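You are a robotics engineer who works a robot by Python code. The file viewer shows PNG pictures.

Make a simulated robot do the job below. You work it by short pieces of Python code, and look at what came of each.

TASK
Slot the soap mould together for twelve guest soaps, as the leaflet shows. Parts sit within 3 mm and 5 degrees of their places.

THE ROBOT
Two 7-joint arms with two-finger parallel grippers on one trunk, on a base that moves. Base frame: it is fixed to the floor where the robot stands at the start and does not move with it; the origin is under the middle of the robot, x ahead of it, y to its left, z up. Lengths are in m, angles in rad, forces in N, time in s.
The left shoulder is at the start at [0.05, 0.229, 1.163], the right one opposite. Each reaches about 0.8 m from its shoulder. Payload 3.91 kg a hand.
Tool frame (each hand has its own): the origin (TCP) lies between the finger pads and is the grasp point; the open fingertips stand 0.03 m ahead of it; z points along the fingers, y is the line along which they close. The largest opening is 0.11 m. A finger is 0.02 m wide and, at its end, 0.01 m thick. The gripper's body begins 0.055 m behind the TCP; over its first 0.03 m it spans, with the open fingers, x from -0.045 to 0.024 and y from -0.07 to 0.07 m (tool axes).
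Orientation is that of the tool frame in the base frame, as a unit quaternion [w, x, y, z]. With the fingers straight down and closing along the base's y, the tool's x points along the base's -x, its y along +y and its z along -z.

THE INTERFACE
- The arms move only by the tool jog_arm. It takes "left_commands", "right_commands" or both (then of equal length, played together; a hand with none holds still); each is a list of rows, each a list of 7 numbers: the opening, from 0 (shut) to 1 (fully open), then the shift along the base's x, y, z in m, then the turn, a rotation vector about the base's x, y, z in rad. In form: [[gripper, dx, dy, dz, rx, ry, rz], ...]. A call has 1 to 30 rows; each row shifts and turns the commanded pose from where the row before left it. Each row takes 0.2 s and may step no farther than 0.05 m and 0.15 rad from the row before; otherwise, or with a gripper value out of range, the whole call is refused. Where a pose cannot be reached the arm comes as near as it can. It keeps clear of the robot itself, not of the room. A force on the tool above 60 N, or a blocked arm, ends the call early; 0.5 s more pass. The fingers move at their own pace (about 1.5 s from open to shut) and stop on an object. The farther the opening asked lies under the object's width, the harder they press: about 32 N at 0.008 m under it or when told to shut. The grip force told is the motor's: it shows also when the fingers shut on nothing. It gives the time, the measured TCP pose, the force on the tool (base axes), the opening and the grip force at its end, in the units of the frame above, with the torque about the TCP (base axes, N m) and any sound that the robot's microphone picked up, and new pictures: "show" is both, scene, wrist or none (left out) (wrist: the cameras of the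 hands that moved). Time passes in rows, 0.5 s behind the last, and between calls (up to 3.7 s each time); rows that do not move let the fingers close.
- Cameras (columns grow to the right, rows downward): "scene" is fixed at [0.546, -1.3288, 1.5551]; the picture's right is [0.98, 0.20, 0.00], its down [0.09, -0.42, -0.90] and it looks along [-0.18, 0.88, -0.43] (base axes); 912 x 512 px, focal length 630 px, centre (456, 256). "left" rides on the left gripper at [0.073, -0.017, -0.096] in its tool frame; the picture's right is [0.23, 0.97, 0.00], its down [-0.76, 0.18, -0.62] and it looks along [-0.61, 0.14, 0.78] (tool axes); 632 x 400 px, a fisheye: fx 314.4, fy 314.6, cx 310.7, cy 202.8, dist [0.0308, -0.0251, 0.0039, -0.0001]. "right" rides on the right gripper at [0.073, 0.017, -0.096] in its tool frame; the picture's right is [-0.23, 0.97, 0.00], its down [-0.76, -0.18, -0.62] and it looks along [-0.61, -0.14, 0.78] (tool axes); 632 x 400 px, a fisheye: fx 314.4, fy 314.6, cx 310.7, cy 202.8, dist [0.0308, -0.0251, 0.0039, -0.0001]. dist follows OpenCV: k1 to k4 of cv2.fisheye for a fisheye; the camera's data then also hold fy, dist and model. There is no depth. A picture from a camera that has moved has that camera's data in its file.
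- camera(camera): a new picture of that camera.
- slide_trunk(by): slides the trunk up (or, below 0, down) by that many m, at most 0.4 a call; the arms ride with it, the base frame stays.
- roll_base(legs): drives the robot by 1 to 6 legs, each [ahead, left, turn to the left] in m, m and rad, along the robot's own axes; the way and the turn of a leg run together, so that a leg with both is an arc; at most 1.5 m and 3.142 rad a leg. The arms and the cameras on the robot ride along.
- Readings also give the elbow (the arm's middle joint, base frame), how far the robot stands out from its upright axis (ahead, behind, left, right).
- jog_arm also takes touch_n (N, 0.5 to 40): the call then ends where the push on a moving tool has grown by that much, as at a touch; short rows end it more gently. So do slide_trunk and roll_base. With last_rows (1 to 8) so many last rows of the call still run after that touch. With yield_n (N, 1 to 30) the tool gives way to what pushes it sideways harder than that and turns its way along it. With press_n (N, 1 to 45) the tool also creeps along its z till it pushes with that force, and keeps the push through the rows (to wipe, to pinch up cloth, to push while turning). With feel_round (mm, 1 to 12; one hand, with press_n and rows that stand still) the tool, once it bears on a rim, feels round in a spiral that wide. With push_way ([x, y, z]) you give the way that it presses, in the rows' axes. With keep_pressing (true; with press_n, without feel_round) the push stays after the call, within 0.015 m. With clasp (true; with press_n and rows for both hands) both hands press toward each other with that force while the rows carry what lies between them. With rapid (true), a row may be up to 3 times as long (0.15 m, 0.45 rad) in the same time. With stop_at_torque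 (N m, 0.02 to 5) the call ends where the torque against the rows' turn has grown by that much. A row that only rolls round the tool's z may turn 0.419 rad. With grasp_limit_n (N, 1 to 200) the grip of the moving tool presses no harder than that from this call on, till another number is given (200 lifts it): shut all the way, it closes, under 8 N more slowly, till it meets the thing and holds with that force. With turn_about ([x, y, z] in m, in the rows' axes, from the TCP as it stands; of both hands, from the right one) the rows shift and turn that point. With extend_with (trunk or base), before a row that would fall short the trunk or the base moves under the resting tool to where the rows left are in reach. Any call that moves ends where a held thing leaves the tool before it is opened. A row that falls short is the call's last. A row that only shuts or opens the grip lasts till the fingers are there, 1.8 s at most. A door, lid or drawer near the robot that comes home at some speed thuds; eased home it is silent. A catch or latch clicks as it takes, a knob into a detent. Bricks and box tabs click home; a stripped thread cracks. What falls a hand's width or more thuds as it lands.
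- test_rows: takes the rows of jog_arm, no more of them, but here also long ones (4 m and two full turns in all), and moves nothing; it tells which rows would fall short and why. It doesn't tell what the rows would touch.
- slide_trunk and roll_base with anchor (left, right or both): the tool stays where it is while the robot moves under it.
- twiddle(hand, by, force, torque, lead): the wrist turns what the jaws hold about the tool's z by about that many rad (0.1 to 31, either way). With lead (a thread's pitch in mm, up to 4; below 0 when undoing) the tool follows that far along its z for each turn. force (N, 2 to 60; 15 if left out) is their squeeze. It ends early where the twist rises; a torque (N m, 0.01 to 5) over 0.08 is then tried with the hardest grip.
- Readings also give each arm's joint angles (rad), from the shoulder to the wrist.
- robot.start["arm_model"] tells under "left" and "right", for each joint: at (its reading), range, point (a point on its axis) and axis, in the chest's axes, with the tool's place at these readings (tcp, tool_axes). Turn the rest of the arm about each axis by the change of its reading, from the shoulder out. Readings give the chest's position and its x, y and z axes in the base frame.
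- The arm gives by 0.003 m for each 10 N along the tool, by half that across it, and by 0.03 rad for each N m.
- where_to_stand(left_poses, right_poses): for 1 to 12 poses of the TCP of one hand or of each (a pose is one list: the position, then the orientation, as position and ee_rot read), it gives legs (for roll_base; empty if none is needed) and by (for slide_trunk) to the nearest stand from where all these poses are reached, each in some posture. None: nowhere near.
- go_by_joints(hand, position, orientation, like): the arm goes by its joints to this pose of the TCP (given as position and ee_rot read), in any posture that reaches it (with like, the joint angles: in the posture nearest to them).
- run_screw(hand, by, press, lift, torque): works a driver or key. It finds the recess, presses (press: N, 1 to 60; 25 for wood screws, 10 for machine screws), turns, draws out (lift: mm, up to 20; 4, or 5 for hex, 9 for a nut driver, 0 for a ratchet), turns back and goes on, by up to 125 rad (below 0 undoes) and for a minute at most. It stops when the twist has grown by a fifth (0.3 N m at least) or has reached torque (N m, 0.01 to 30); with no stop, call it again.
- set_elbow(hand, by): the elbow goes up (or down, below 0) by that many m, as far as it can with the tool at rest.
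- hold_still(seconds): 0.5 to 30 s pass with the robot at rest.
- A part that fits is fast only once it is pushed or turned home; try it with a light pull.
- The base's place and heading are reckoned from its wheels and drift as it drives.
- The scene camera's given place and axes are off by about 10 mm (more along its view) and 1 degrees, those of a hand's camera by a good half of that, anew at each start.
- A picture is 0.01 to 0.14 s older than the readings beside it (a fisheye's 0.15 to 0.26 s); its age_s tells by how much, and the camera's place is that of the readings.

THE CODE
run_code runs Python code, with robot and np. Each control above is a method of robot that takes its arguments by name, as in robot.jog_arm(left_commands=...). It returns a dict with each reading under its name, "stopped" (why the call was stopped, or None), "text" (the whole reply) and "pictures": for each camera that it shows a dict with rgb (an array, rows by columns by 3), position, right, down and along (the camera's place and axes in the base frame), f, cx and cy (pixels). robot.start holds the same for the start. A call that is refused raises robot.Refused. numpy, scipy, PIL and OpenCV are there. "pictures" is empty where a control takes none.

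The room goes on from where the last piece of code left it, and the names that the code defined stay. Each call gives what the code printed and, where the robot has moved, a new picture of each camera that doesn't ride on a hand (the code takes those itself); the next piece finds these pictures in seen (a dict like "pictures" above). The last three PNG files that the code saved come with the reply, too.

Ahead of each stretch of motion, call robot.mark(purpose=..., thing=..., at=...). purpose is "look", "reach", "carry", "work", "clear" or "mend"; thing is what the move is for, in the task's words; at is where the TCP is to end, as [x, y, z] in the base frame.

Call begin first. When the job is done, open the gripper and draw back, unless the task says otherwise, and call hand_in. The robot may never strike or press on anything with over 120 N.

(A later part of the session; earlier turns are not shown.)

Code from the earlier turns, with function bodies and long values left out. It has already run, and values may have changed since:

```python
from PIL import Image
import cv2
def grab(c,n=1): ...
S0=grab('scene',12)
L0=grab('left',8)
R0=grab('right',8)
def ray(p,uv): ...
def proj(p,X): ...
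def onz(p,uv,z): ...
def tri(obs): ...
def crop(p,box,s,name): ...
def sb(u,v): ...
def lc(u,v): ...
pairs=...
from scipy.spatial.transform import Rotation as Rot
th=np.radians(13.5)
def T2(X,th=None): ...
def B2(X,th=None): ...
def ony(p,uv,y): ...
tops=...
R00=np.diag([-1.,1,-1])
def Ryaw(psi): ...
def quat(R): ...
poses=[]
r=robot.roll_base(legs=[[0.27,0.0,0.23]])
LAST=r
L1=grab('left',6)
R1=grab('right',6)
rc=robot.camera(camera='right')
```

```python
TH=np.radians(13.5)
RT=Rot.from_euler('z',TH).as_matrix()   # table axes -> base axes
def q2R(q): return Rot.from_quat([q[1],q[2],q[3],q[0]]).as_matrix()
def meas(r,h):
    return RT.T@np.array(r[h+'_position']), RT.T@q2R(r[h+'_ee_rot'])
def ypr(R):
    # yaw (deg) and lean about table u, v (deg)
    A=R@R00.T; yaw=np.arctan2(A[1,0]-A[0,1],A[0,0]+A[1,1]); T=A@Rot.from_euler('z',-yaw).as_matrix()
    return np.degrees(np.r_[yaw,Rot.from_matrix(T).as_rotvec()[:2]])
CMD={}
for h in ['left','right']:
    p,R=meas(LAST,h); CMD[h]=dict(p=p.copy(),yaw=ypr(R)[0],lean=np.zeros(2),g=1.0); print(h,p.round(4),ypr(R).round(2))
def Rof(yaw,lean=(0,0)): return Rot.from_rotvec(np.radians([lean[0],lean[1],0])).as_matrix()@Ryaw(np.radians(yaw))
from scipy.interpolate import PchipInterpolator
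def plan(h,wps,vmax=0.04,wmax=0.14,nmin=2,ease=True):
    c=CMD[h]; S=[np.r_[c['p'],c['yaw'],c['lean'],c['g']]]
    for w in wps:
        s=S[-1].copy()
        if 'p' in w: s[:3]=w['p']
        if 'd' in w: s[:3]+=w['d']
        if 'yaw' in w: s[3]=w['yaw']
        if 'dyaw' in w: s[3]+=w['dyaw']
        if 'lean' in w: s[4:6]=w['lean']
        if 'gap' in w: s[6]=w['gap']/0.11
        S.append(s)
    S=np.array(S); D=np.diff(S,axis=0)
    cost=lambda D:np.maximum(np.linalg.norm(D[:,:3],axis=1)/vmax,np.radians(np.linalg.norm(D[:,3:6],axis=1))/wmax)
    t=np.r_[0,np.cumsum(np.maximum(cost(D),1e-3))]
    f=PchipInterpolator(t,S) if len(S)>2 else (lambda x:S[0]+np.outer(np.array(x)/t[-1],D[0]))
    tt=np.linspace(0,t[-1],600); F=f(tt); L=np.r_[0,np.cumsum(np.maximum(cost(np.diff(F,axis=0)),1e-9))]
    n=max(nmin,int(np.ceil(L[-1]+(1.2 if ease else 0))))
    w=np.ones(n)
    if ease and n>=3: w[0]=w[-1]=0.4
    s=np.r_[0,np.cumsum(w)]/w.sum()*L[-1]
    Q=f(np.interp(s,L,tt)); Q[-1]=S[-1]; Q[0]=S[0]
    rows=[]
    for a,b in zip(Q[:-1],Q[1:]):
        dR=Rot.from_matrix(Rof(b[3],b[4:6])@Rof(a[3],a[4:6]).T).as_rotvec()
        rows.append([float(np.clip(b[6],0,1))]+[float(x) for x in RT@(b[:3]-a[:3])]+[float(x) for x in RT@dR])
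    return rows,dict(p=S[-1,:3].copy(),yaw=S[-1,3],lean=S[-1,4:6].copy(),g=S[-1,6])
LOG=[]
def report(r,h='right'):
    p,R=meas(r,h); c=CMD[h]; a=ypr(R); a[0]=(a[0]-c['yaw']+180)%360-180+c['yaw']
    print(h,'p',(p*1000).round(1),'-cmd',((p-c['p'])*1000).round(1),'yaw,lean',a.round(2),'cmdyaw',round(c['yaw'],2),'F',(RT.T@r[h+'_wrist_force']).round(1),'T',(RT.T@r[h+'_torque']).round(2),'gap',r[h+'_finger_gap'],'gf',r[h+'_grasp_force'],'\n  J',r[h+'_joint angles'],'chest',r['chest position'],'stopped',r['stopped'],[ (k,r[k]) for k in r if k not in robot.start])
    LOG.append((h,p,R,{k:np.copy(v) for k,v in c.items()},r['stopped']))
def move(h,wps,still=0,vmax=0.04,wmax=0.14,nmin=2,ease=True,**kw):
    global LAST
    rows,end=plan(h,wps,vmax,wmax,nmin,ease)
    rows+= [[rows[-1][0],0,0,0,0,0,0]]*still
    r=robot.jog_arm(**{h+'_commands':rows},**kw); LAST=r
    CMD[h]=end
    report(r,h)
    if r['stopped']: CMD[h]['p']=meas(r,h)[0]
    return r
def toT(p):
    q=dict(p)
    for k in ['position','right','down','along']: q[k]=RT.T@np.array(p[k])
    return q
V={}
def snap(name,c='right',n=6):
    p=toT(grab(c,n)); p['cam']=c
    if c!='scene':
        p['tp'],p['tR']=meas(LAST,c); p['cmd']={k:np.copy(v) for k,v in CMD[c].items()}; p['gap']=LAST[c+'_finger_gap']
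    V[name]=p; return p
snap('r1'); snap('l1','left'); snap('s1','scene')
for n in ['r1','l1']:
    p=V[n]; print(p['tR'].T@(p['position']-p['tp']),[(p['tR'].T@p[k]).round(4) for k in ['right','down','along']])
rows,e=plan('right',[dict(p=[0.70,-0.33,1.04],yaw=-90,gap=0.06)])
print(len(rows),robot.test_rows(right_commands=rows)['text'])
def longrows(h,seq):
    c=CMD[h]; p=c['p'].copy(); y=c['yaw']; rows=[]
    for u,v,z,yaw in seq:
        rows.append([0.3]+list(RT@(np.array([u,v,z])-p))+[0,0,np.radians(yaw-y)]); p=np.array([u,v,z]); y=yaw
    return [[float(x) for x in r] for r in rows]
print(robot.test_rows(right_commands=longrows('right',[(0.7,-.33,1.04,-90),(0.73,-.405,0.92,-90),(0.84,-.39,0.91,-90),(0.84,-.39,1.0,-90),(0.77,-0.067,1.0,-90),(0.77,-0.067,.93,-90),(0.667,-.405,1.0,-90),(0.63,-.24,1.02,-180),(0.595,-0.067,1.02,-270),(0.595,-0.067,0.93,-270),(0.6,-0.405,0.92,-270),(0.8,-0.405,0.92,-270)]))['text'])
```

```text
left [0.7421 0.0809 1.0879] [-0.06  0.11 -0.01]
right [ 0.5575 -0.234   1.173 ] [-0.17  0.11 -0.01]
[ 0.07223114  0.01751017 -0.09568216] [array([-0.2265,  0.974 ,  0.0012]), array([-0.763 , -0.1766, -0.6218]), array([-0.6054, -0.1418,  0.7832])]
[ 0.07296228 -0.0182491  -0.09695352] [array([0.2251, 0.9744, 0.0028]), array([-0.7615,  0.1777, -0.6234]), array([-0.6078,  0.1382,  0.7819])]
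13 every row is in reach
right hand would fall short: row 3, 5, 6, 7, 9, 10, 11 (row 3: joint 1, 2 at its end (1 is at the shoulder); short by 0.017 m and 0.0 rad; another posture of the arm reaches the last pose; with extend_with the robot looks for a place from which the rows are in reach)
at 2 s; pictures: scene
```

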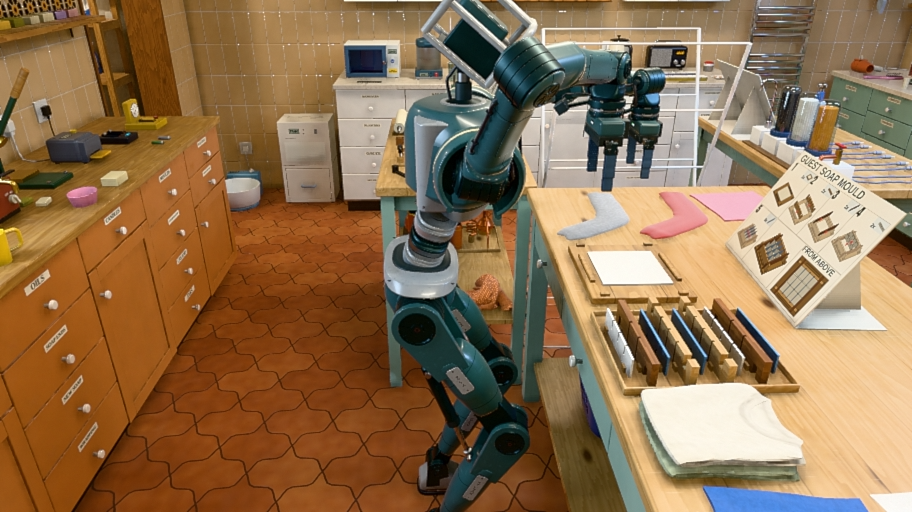

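```python
from scipy.optimize import least_squares
AM=robot.start['arm_model']
def fk(h,q):
    m=AM[h]; R=np.eye(3); t=np.zeros(3); pts=[]
    for i in range(7):
        a=np.array(m['axis'][i]); p=np.array(m['point'][i]); pts.append(R@p+t)
        Ri=Rot.from_rotvec(a/np.linalg.norm(a)*(q[i]-m['at'][i])).as_matrix()
        t=R@(p-Ri@p)+t; R=R@Ri
    C=RT.T@np.array(LAST['chest axes']).T; c=RT.T@np.array(LAST['chest position'])
    return C@(R@np.array(m['tcp'])+t)+c, C@R@np.array(m['tool_axes']).T, [C@x+c for x in pts]
print(fk('right',LAST['right_joint angles'])[0])
def ik(h,p,R,q0,ez=None):
    rg=np.array(AM[h]['range'])
    def f(q):
        a,B,pts=fk(h,q)
        return np.r_[(a-p)*10,Rot.from_matrix(B@R.T).as_rotvec()*2,0.01*(q-q0),0 if ez is None else (pts[3][2]-ez)*0.5]
    s=least_squares(f,np.clip(q0,rg[:,0]+1e-3,rg[:,1]-1e-3),bounds=(rg[:,0],rg[:,1]))
    return s.x,np.linalg.norm(s.fun[:6]),fk(h,s.x)[2][3]
rng=np.random.default_rng(0)
rg=np.array(AM['right']['range'])
sols=[]
for i in range(25):
    q,e,el=ik('right',np.array([0.7,-.33,1.04]),Rof(-90),rng.uniform(rg[:,0],rg[:,1]),1.2)
    if e<0.01 and not any(np.abs(q-s).max()<0.2 for s in sols): sols.append(q); print(q.round(2),el.round(3))
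for ez in [1.13,1.2]:
  q=np.array([1.8,0.9,-1.5,1.7,-1.4,1.7,-0.8])
  for u,v,z,yaw in [(0.7,-.33,1.04,-90),(0.73,-.405,0.92,-90),(0.84,-.39,0.91,-90),(0.572,-.39,.91,-90),(0.77,-0.067,.93,-90),(0.667,-.405,1.0,-90),(0.683,0.03,0.93,-180),(0.683,0.03,0.93,0),(0.683,-.16,0.93,0),(0.683,-.16,0.93,-180),(0.595,-0.067,0.93,-270),(0.6,-0.405,0.92,-270),(0.8,-0.405,0.92,-270)]:
    q[6]=-2.6-np.radians(yaw)
    q,e,el=ik('right',np.array([u,v,z]),Rof(yaw),q,ez); print((u,v,z,yaw),q.round(2),round(e,3),el.round(2))
```

```text
[ 0.55733147 -0.23258032  1.17221556]
[ 1.85  1.08 -1.7   1.87 -1.41  1.65 -0.79] [ 0.474 -0.527  1.204]
[ 2.47 -0.4   2.55  1.86 -2.35 -1.01  0.77] [ 0.509 -0.152  1.379]
[-1.15  2.08  1.27  1.87  1.78 -1.58  2.34] [ 0.471 -0.525  1.224]
[-1.15  2.08  1.27  1.87 -1.36  1.58 -0.8 ] [ 0.471 -0.525  1.224]
[ 2.47 -0.4   2.55  1.86  0.79  1.01 -2.38] [ 0.509 -0.152  1.379]
[ 1.85  1.08 -1.7   1.87  1.73 -1.65  2.35] [ 0.474 -0.527  1.204]
[ 1.69  1.08 -1.49  1.87  1.68 -1.72  2.36] [ 0.478 -0.527  1.182]
(0.7, -0.33, 1.04, -90) [ 1.35  1.03 -1.07  1.87 -1.59  1.9  -0.77] 0.0 [ 0.49 -0.52  1.13]
(0.73, -0.405, 0.92, -90) [ 1.32  1.14 -1.41  1.66 -1.68  1.52 -1.05] 0.0 [ 0.46 -0.54  1.13]
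(0.84, -0.39, 0.91, -90) [ 1.43  0.77 -1.52  1.09 -1.64  1.48 -1.25] 0.0 [ 0.55 -0.46  1.13]
(0.572, -0.39, 0.91, -90) [ 1.21  1.56 -1.45  2.28 -1.73  1.4  -0.84] 0.0 [ 0.34 -0.57  1.16]
(0.77, -0.067, 0.93, -90) [ 1.46  0.27 -1.55  1.38 -1.67  1.55 -0.46] 0.0 [ 0.62 -0.33  1.13]
(0.667, -0.405, 1.0, -90) [ 1.19  1.29 -1.03  1.93 -1.61  1.76 -0.97] 0.0 [ 0.41 -0.56  1.13]
(0.683, 0.03, 0.93, -180) [ 1.46  0.07 -1.58  1.51 -1.68  1.55  1.44] 0.0 [ 0.63 -0.26  1.13]
(0.683, 0.03, 0.93, 0) [ 1.47  0.07 -1.58  1.51 -1.67  1.54 -1.7 ] 0.0 [ 0.63 -0.27  1.13]
(0.683, -0.16, 0.93, 0) [ 1.45  0.66 -1.56  1.92 -1.69  1.55 -1.89] 0.0 [ 0.57 -0.44  1.13]
(0.683, -0.16, 0.93, -180) [ 1.45  0.66 -1.56  1.92 -1.69  1.55  1.25] 0.0 [ 0.57 -0.44  1.13]
(0.595, -0.067, 0.93, -270) [ 0.92  0.32 -1.08  2.07 -2.03  2.01  3.  ] 0.151 [ 0.56 -0.34  0.99]
(0.6, -0.405, 0.92, -270) [ 0.56  1.48 -0.71  2.16 -1.71  1.5   2.22] 0.0 [ 0.35 -0.57  1.14]
(0.8, -0.405, 0.92, -270) [ 1.38  0.92 -1.43  1.32 -1.68  1.53  1.95] 0.0 [ 0.51 -0.5   1.13]
(0.7, -0.33, 1.04, -90) [ 1.81  1.08 -1.65  1.87 -1.42  1.66 -0.79] 0.0 [ 0.47 -0.53  1.2 ]
(0.73, -0.405, 0.92, -90) [ 1.86  1.09 -2.13  1.66 -1.46  1.27 -1.05] 0.0 [ 0.47 -0.53  1.2 ]
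(0.84, -0.39, 0.91, -90) [ 1.77  0.69 -2.2   1.09 -1.19  1.21 -1.3 ] 0.0 [ 0.56 -0.45  1.2 ]
(0.572, -0.39, 0.91, -90) [ 2.32  1.54 -2.57  2.28 -1.72  1.37 -0.83] 0.002 [ 0.34 -0.57  1.16]
(0.77, -0.067, 0.93, -90) [ 1.72  0.23 -1.93  1.38 -1.36  1.28 -0.48] 0.0 [ 0.62 -0.31  1.2 ]
(0.667, -0.405, 1.0, -90) [ 2.04  1.3  -2.02  1.93 -1.46  1.53 -0.97] 0.0 [ 0.41 -0.56  1.2 ]
(0.683, 0.03, 0.93, -180) [ 1.71  0.03 -1.87  1.51 -1.41  1.29  1.44] 0.0 [ 0.62 -0.25  1.2 ]
(0.683, 0.03, 0.93, 0) [ 1.71  0.03 -1.87  1.51 -1.41  1.29 -1.71] 0.0 [ 0.62 -0.25  1.2 ]
(0.683, -0.16, 0.93, 0) [ 1.74  0.62 -1.91  1.92 -1.52  1.3  -1.88] 0.0 [ 0.58 -0.43  1.2 ]
(0.683, -0.16, 0.93, -180) [ 1.74  0.62 -1.91  1.92 -1.52  1.3   1.26] 0.0 [ 0.58 -0.43  1.2 ]
(0.595, -0.067, 0.93, -270) [ 2.31 -0.02 -2.42  2.08 -0.98  0.61  3.  ] 0.009 [ 0.56 -0.24  1.36]
(0.6, -0.405, 0.92, -270) [ 2.34  1.46 -2.57  2.16 -1.64  1.34  2.24] 0.001 [ 0.36 -0.57  1.18]
(0.8, -0.405, 0.92, -270) [ 1.81  0.87 -2.13  1.32 -1.32  1.25  1.93] 0.0 [ 0.53 -0.49  1.2 ]
at 2 s; pictures: none, as the robot has not moved
```

```python
qa=np.array(LAST['right_joint angles']); qb=np.array([1.69,1.08,-1.49,1.87,-1.46,1.72,-0.78])
for s in np.linspace(0,1,9):
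    p,R,pts=fk('right',qa+(qb-qa)*s); print(p.round(3),R[:,2].round(2),pts[3].round(2))
print('leaflet corners')
for a,b in [((725.5,244),(632-706/2,400-325/2)),((795,327),(632-1175/2,400-441/2))]:
    print(tri([(V['s1'],np.array(a)),(V['l1'],np.array(b))]))
```

```text
[ 0.557 -0.233  1.172] [ 0.  0. -1.] [ 0.37 -0.47  1.39]
[ 0.575 -0.304  1.187] [ 0.1   0.07 -0.99] [ 0.32 -0.5   1.36]
[ 0.581 -0.363  1.181] [ 0.17  0.15 -0.97] [ 0.29 -0.53  1.31]
[ 0.587 -0.402  1.155] [ 0.19  0.24 -0.95] [ 0.28 -0.56  1.26]
[ 0.602 -0.414  1.12 ] [ 0.17  0.31 -0.93] [ 0.3  -0.57  1.21]
[ 0.624 -0.403  1.085] [ 0.12  0.35 -0.93] [ 0.33 -0.57  1.17]
[ 0.65  -0.377  1.059] [ 0.06  0.32 -0.95] [ 0.38 -0.57  1.15]
[ 0.676 -0.348  1.045] [ 0.01  0.21 -0.98] [ 0.43 -0.55  1.16]
[ 0.7   -0.328  1.043] [ 0.01  0.01 -1.  ] [ 0.48 -0.53  1.18]
leaflet corners
(array([0.99045943, 0.0894777 , 0.86256556]), [array([ 0.6, -0.4]), array([ 0.2, -1.1])])
(array([ 0.9714012 , -0.31238473,  0.85467621]), [array([ 1.6, -1.1]), array([ 0.5, -2.2])])
at 2 s; pictures: none, as the robot has not moved
```

```python
def mark(purpose,thing,p): robot.mark(purpose=purpose,thing=thing,at=[float(x) for x in RT@np.array(p)])
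tp=np.array([0.70,-0.32,1.03])
mark('reach','light side wall',[0.732,-0.405,0.92])
r=robot.go_by_joints(hand='right',position=[float(x) for x in RT@tp],orientation=[float(x) for x in quat(RT@Rof(-90))],like=[float(x) for x in qb]); LAST=r
CMD['right']=dict(p=tp,yaw=-90.,lean=np.zeros(2),g=1.0); report(r)
p=snap('r2')
def show(p,name,s=2.5,box=None):
    im=Image.fromarray(p['rgb']); box=box or (0,0,im.width,im.height)
    im.crop(box).resize((int((box[2]-box[0])*s),int((box[3]-box[1])*s)),Image.BICUBIC).save(name)
show(p,'a.png',2.5,(0,0,632,320))
```

```text
right p [ 700.4 -320.8 1030.7] -cmd [ 0.4 -0.8  0.7] yaw,lean [-90.1    0.14  -0.18] cmdyaw -90.0 F [-0.4  0.2  1.1] T [-0.02 -0.01 -0.02] gap 0.11 gf 0.0 
  J [1.637, 1.061, -1.466, 1.881, -1.491, 1.712, -0.745] chest [0.268, 0.0294, 1.1613] stopped None []
at 6 s; pictures: scene, a.png
```

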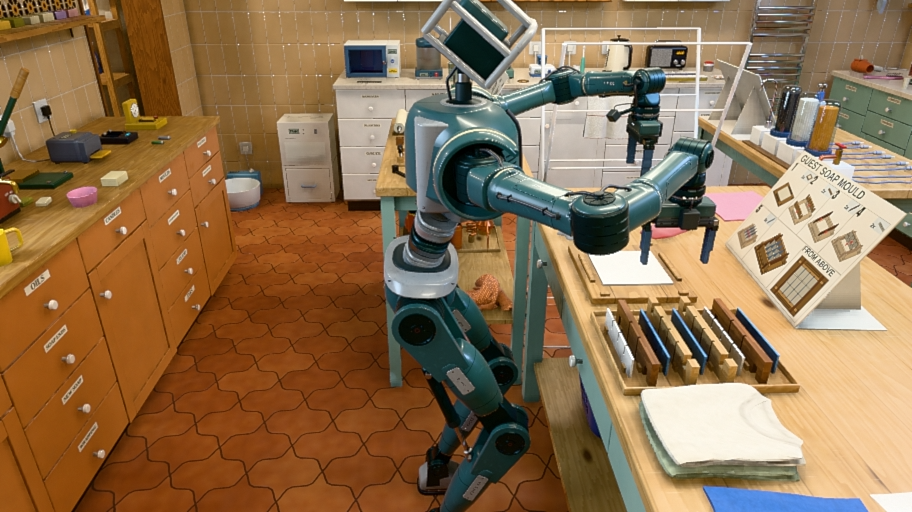

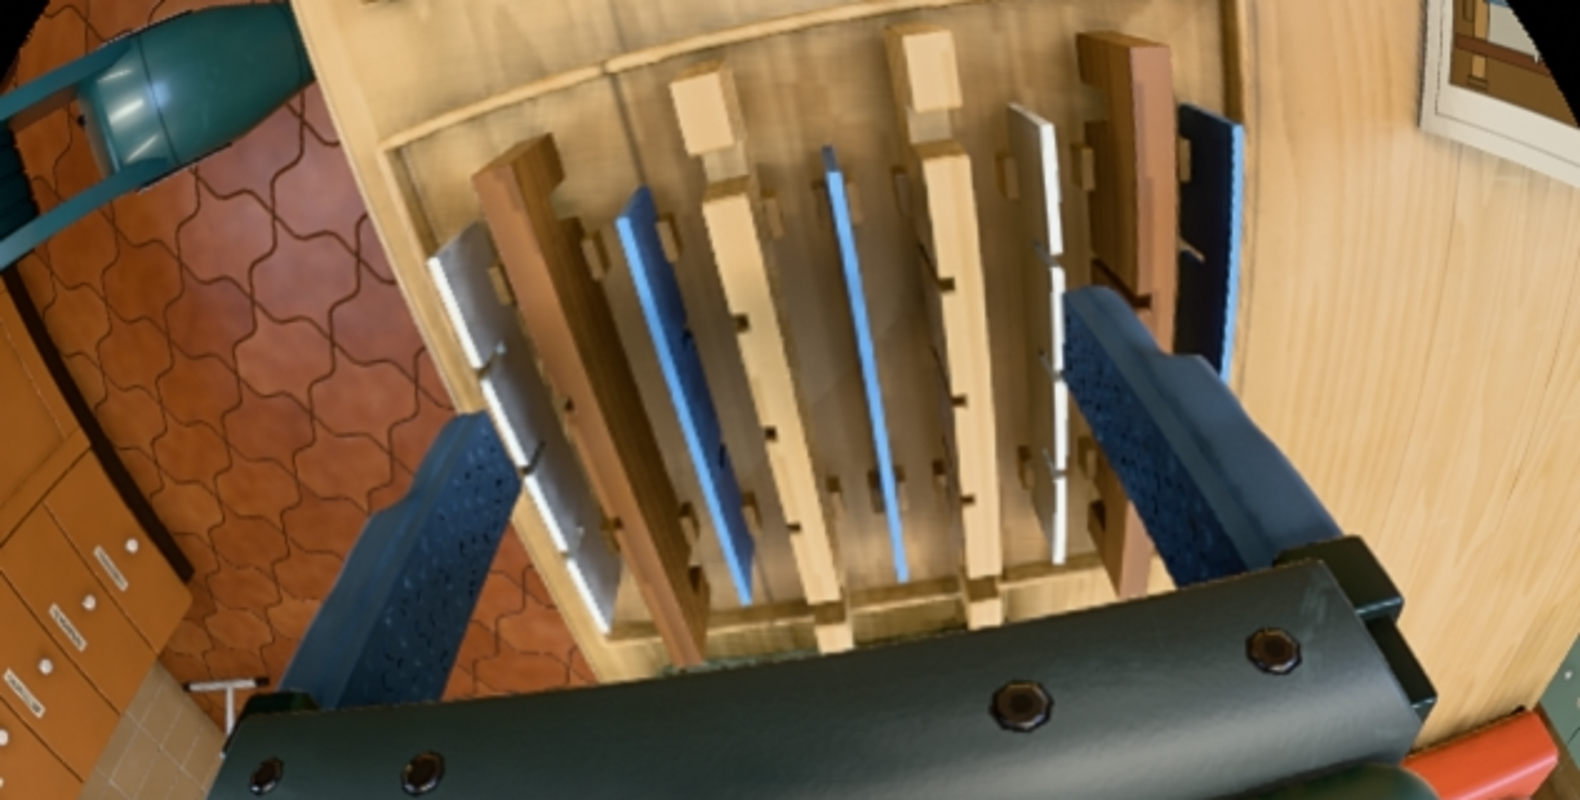

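```python
def rect(p,axis,val,ra,rb,s=4,grid=10,marks=None):
    # plane axis=val; horizontal range ra, vertical range rb (mm); s px per mm
    a=np.arange(int((ra[1]-ra[0])*s))/s+ra[0]+0.5/s; b=rb[1]-np.arange(int((rb[1]-rb[0])*s))/s-0.5/s
    A,B=np.meshgrid(a,b); C=np.full_like(A,val)
    X={'z':(A,B,C),'u':(C,A,B),'v':(A,C,B)}[axis]
    uv=proj(p,np.stack(X,-1)/1000).astype(np.float32)-0.5
    im=cv2.remap(p['rgb'],uv[...,0],uv[...,1],cv2.INTER_CUBIC)
    im=np.ascontiguousarray(im)
    if grid:
        for x in np.arange(np.ceil(ra[0]/grid)*grid,ra[1],grid):
            for y in np.arange(np.ceil(rb[0]/grid)*grid,rb[1],grid):
                cv2.circle(im,(int((x-ra[0])*s),int((rb[1]-y)*s)),1,(255,0,255),-1)
            cv2.putText(im,str(int(x)),(int((x-ra[0])*s)-12,12),0,0.38,(255,0,0),1,cv2.LINE_AA)
        for y in np.arange(np.ceil(rb[0]/grid)*grid,rb[1],grid):
            cv2.putText(im,str(int(y)),(0,int((rb[1]-y)*s)+4),0,0.38,(255,0,0),1,cv2.LINE_AA)
    return im
def sv(im,n): Image.fromarray(im).save(n)
def r1f(u,v): return np.array([632-u/2,400-(v-800)/2])
for k,a,b,c in [('w1+',(738,1427),(433,261),(318,498)),('w1-',(979,1358),(606,630),(470,803)),('b1+',(717,1334),(622,219),(520,505)),('b1-',(936,1280),(746,604),(683,797)),('b2+',(693,1251),(833,171),(712,500)),('w2+',(665,1181),(1048,125),(900,490)),('b3+',(653,1122),(1237,125),(1097,498))]:
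    print(k,*tri([(V['r1'],r1f(*a)),(V['r2'],np.array(b)/2.5)]),tri([(V['s1'],sb(*c)),(V['r2'],np.array(b)/2.5)])[0])
sv(rect(V['r2'],'z',910,(550,870),(-550,-260),4),'a.png')
```

```text
w1+ [ 0.5867903  -0.30205661  0.88647696] [array([-0.6,  0.2]), array([-0.3, -0.9])] [ 0.58040202 -0.29821749  0.89168528]
w1- [ 0.58213577 -0.48503844  0.88489667] [array([-0.,  0.]), array([-0., -0.])] [ 0.58006269 -0.47641474  0.89171841]
b1+ [ 0.65352118 -0.30798309  0.88505379] [array([-0.5,  0.2]), array([-0.2, -0.8])] [ 0.64860514 -0.30359356  0.89341462]
b1- [ 0.649876   -0.48053804  0.88707891] [array([ 0. , -0.1]), array([0.1, 0.1])] [ 0.64613863 -0.47329252  0.89176453]
b2+ [ 0.72105605 -0.30925174  0.88635981] [array([ 0.1, -0. ]), array([0.1, 0.3])] [ 0.71456882 -0.30385877  0.89652854]
w2+ [ 0.78905698 -0.3057845   0.88715871] [array([ 0.1, -0. ]), array([0. , 0.2])] [ 0.77975703 -0.30073513  0.89920066]
b3+ [ 0.85763443 -0.31278565  0.88427004] [array([ 0.2, -0.1]), array([0.1, 0.5])] [ 0.84420742 -0.30705369  0.89918844]
at 6 s; pictures: a.png
```

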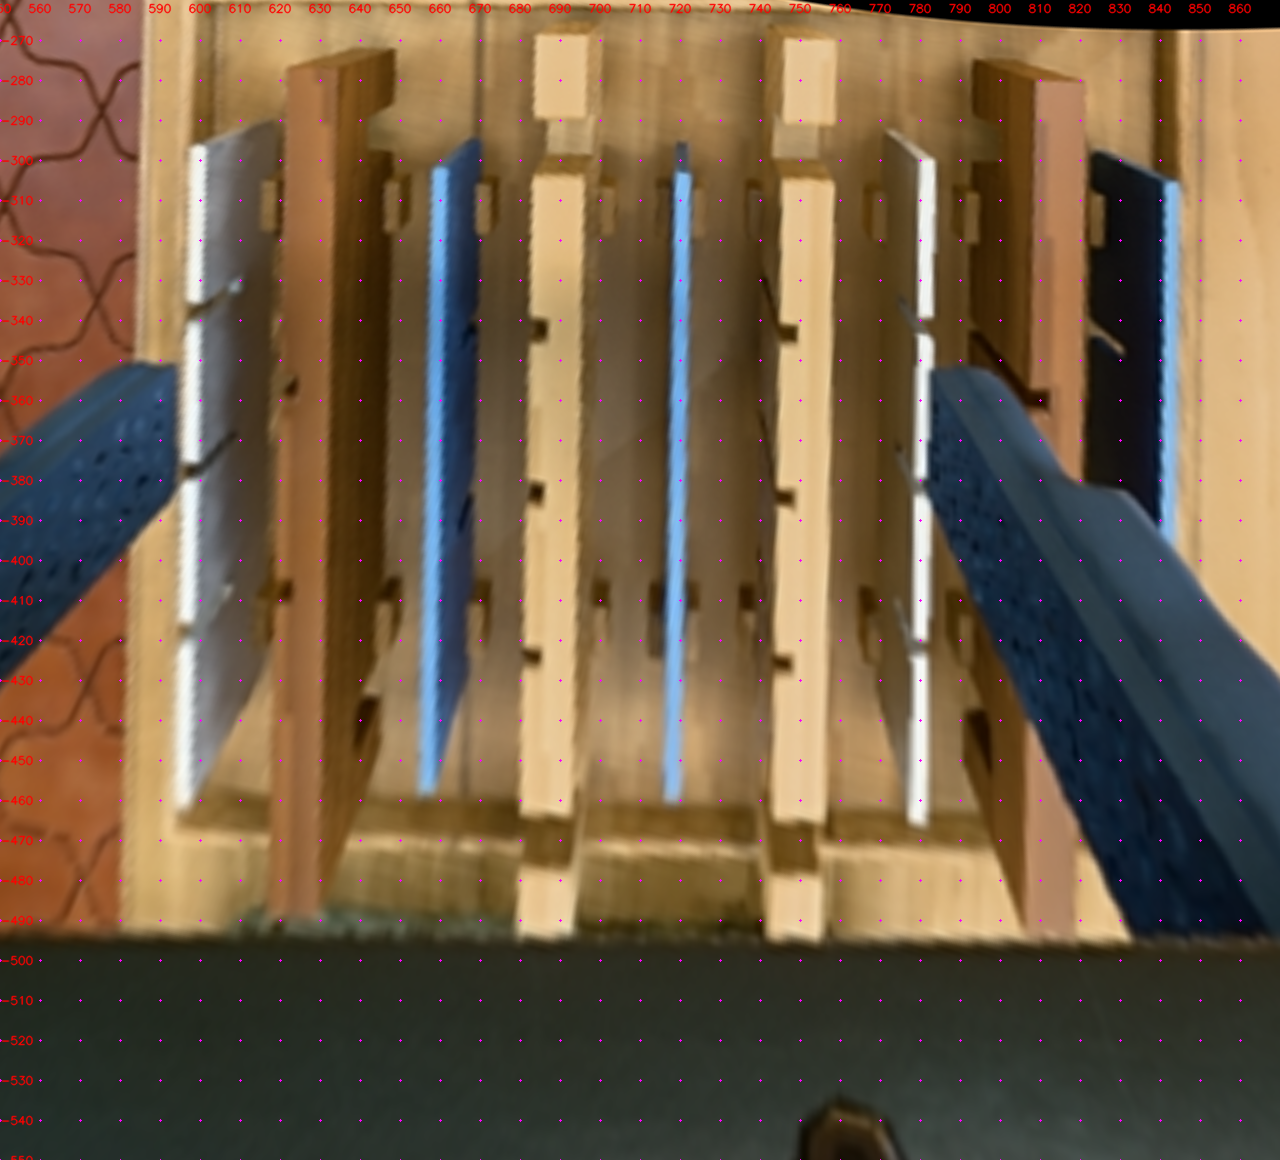

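```python
mark('reach','light side wall',[0.752,-0.393,0.905])
r=move('right',[dict(p=[0.752,-0.393,0.965],yaw=-90.4,gap=0.026)],vmax=0.025)
p=snap('r3'); show(p,'a.png',2.5,(0,0,632,320))
sv(rect(V['r3'],'z',896,(550,870),(-550,-280),4),'b.png')
```

```text
right p [ 753.9 -393.8  966. ] -cmd [ 1.9 -0.8  1. ] yaw,lean [-9.059e+01 -5.000e-02  2.500e-01] cmdyaw -90.4 F [-0.2 -0.1  0.4] T [-0.01  0.   -0.03] gap 0.0264 gf 0.1 
  J [1.515, 1.058, -1.51, 1.583, -1.6, 1.588, -1.04] chest [0.268, 0.0295, 1.1613] stopped None [("right joints allow a turn about the tool's z of", [4.014, -1.92])]
at 8 s; pictures: scene, a.png, b.png
```

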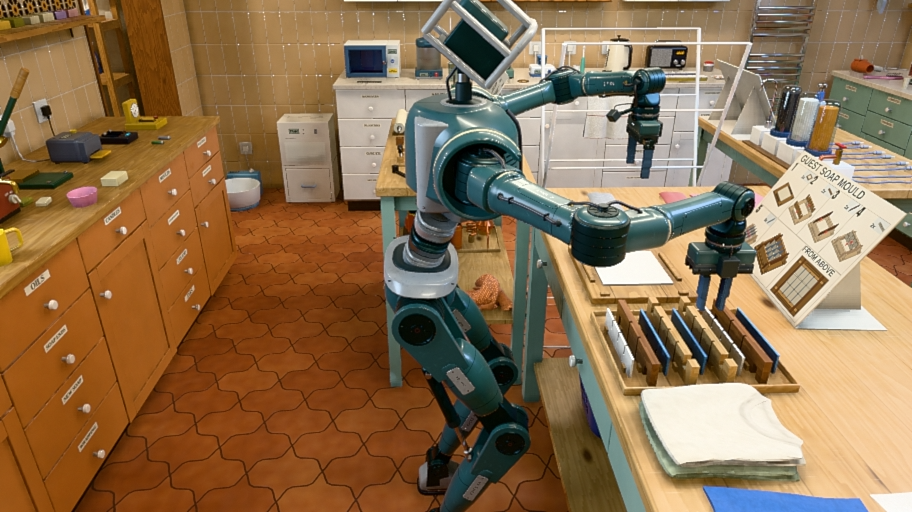

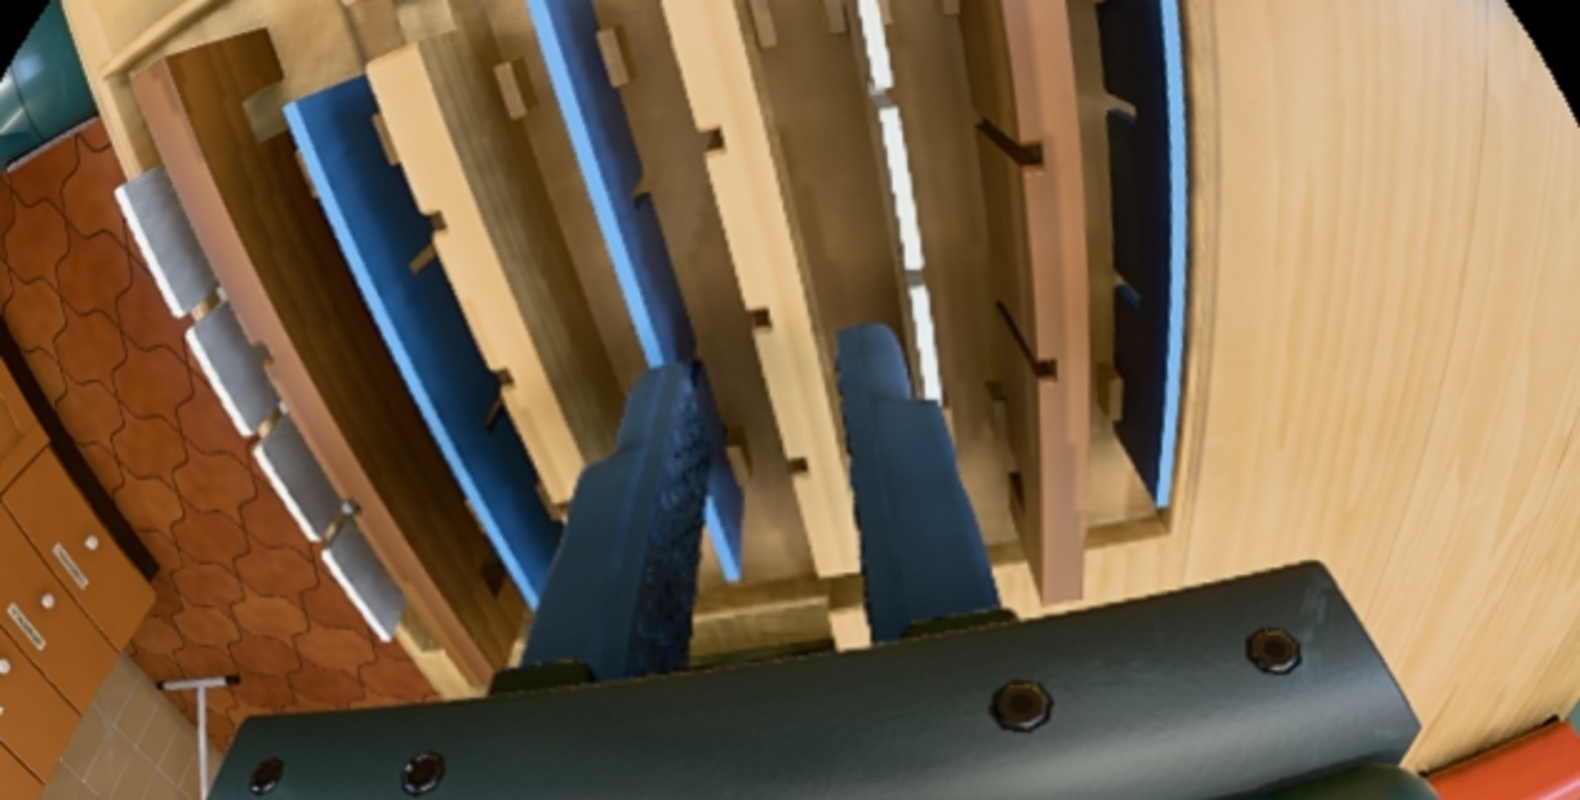

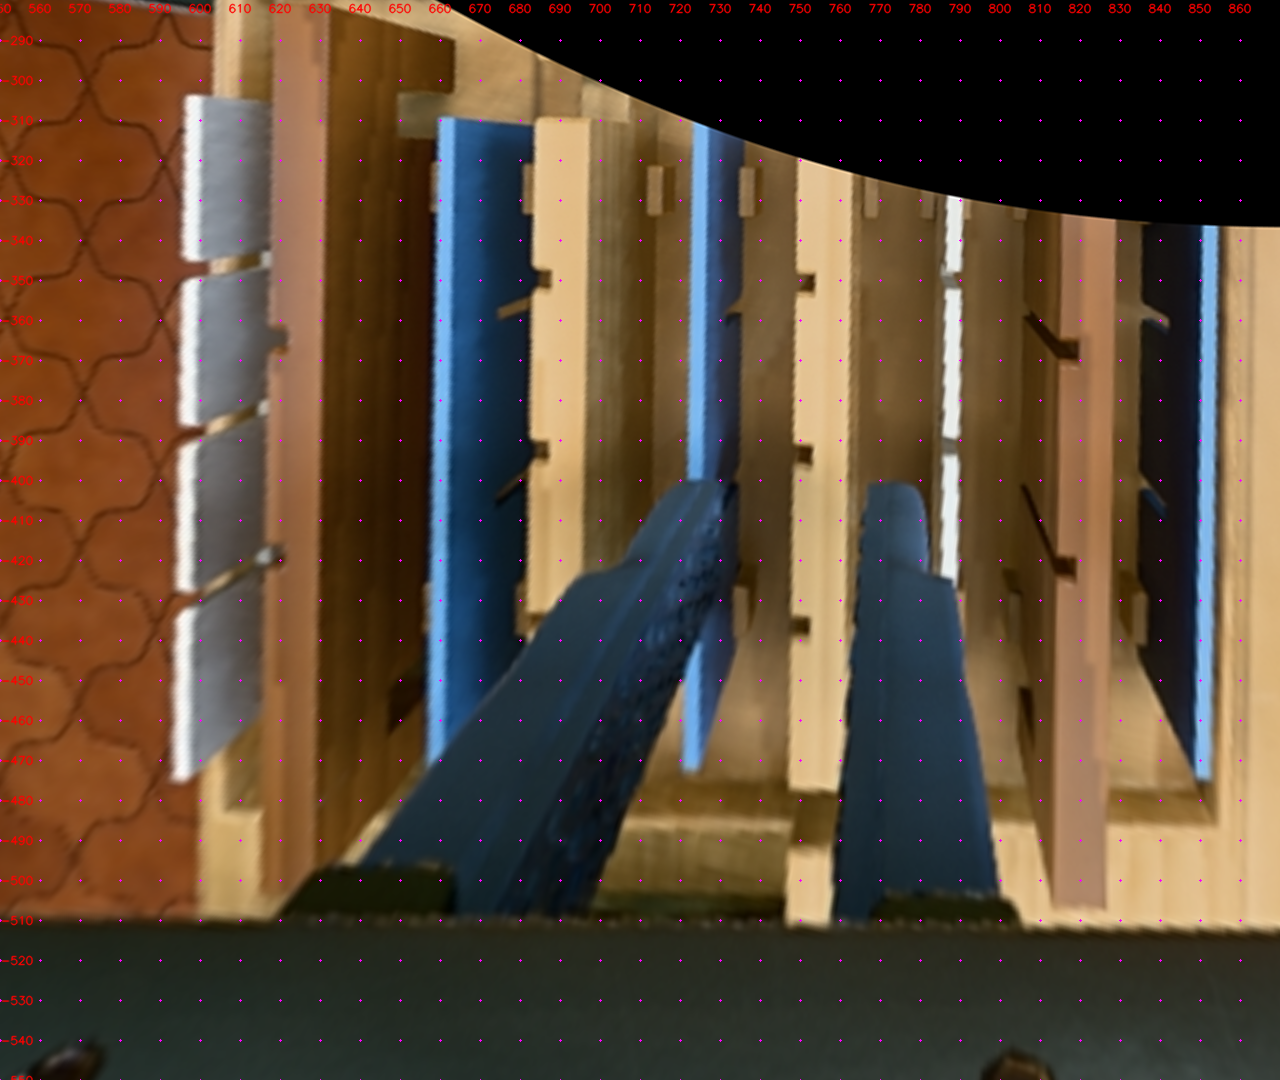

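```python
def zoom(p,c,w=30,s=10,h=None):
    h=h or w
    x0,y0=int(c[0]-w),int(c[1]-h)
    im=np.array(Image.fromarray(p['rgb']).crop((x0,y0,x0+2*w,y0+2*h)).resize((2*w*s,2*h*s),Image.BICUBIC))
    im=np.ascontiguousarray((255*(im/255.)**0.7).astype(np.uint8))
    for x in range(int(np.ceil(x0/10))*10,x0+2*w,10):
        cv2.putText(im,str(x),((x-x0)*s-12,12),0,0.4,(255,0,0),1)
        for y in range(int(np.ceil(y0/10))*10,y0+2*h,10): cv2.circle(im,((x-x0)*s,(y-y0)*s),2,(255,0,255),-1)
    for y in range(int(np.ceil(y0/10))*10,y0+2*h,10): cv2.putText(im,str(y),(0,(y-y0)*s+4),0,0.4,(255,0,0),1)
    return im
sv(np.vstack([np.hstack([zoom(V['r2'],(195,185),30,8),zoom(V['r2'],(440,135),30,8),zoom(V['r1'],(440,135),30,8)]),np.hstack([zoom(V['r3'],(275,165),30,8),zoom(V['r3'],(345,150),30,8),zoom(R0,(195,185),30,8)])]),'a.png')
NOM={}
for h,names in [('right',['r1','r2','r3']),('left',['l1'])]:
    M=np.mean([np.stack([V[n]['tR'].T@V[n][k] for k in ['right','down','along']]) for n in names],0)
    U,_,Wt=np.linalg.svd(M); NOM[h]=(np.mean([V[n]['tR'].T@(V[n]['position']-V[n]['tp']) for n in names],0)*1000,U@Wt)
    for n in names: print(V[n]['tR'].T@(V[n]['position']-V[n]['tp'])*1000, np.degrees(Rot.from_matrix(np.stack([V[n]['tR'].T@V[n][k] for k in ['right','down','along']]).T@NOM[h][1]).as_rotvec()))
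q=dict(V['r2']); q['position']=NOM['right'][0]; q['right'],q['down'],q['along']=NOM['right'][1]
for g in [110,26.4]:
    print(proj(q,[(x,s*g/2,30) for s in(-1,1) for x in (10,-10)]).round(1).tolist())
```

```text
[ 72.23113878  17.51016542 -95.68216499] [0.01069544 0.15053764 0.02386504]
[ 74.45358829  17.56139808 -94.36111746] [ 0.05129697 -0.09069685 -0.01302701]
[ 74.41127906  18.30316228 -95.85012154] [-0.06199745 -0.05983732 -0.01084183]
[ 72.96228106 -18.24910332 -96.95352377] [1.78840195e-14 2.71257586e-15 9.73399365e-16]
[[195.4, 168.4], [211.2, 199.8], [424.6, 121.4], [425.9, 159.0]]
[[276.1, 149.5], [287.8, 184.5], [333.2, 137.7], [341.1, 174.3]]
at 8 s; pictures: a.png
```

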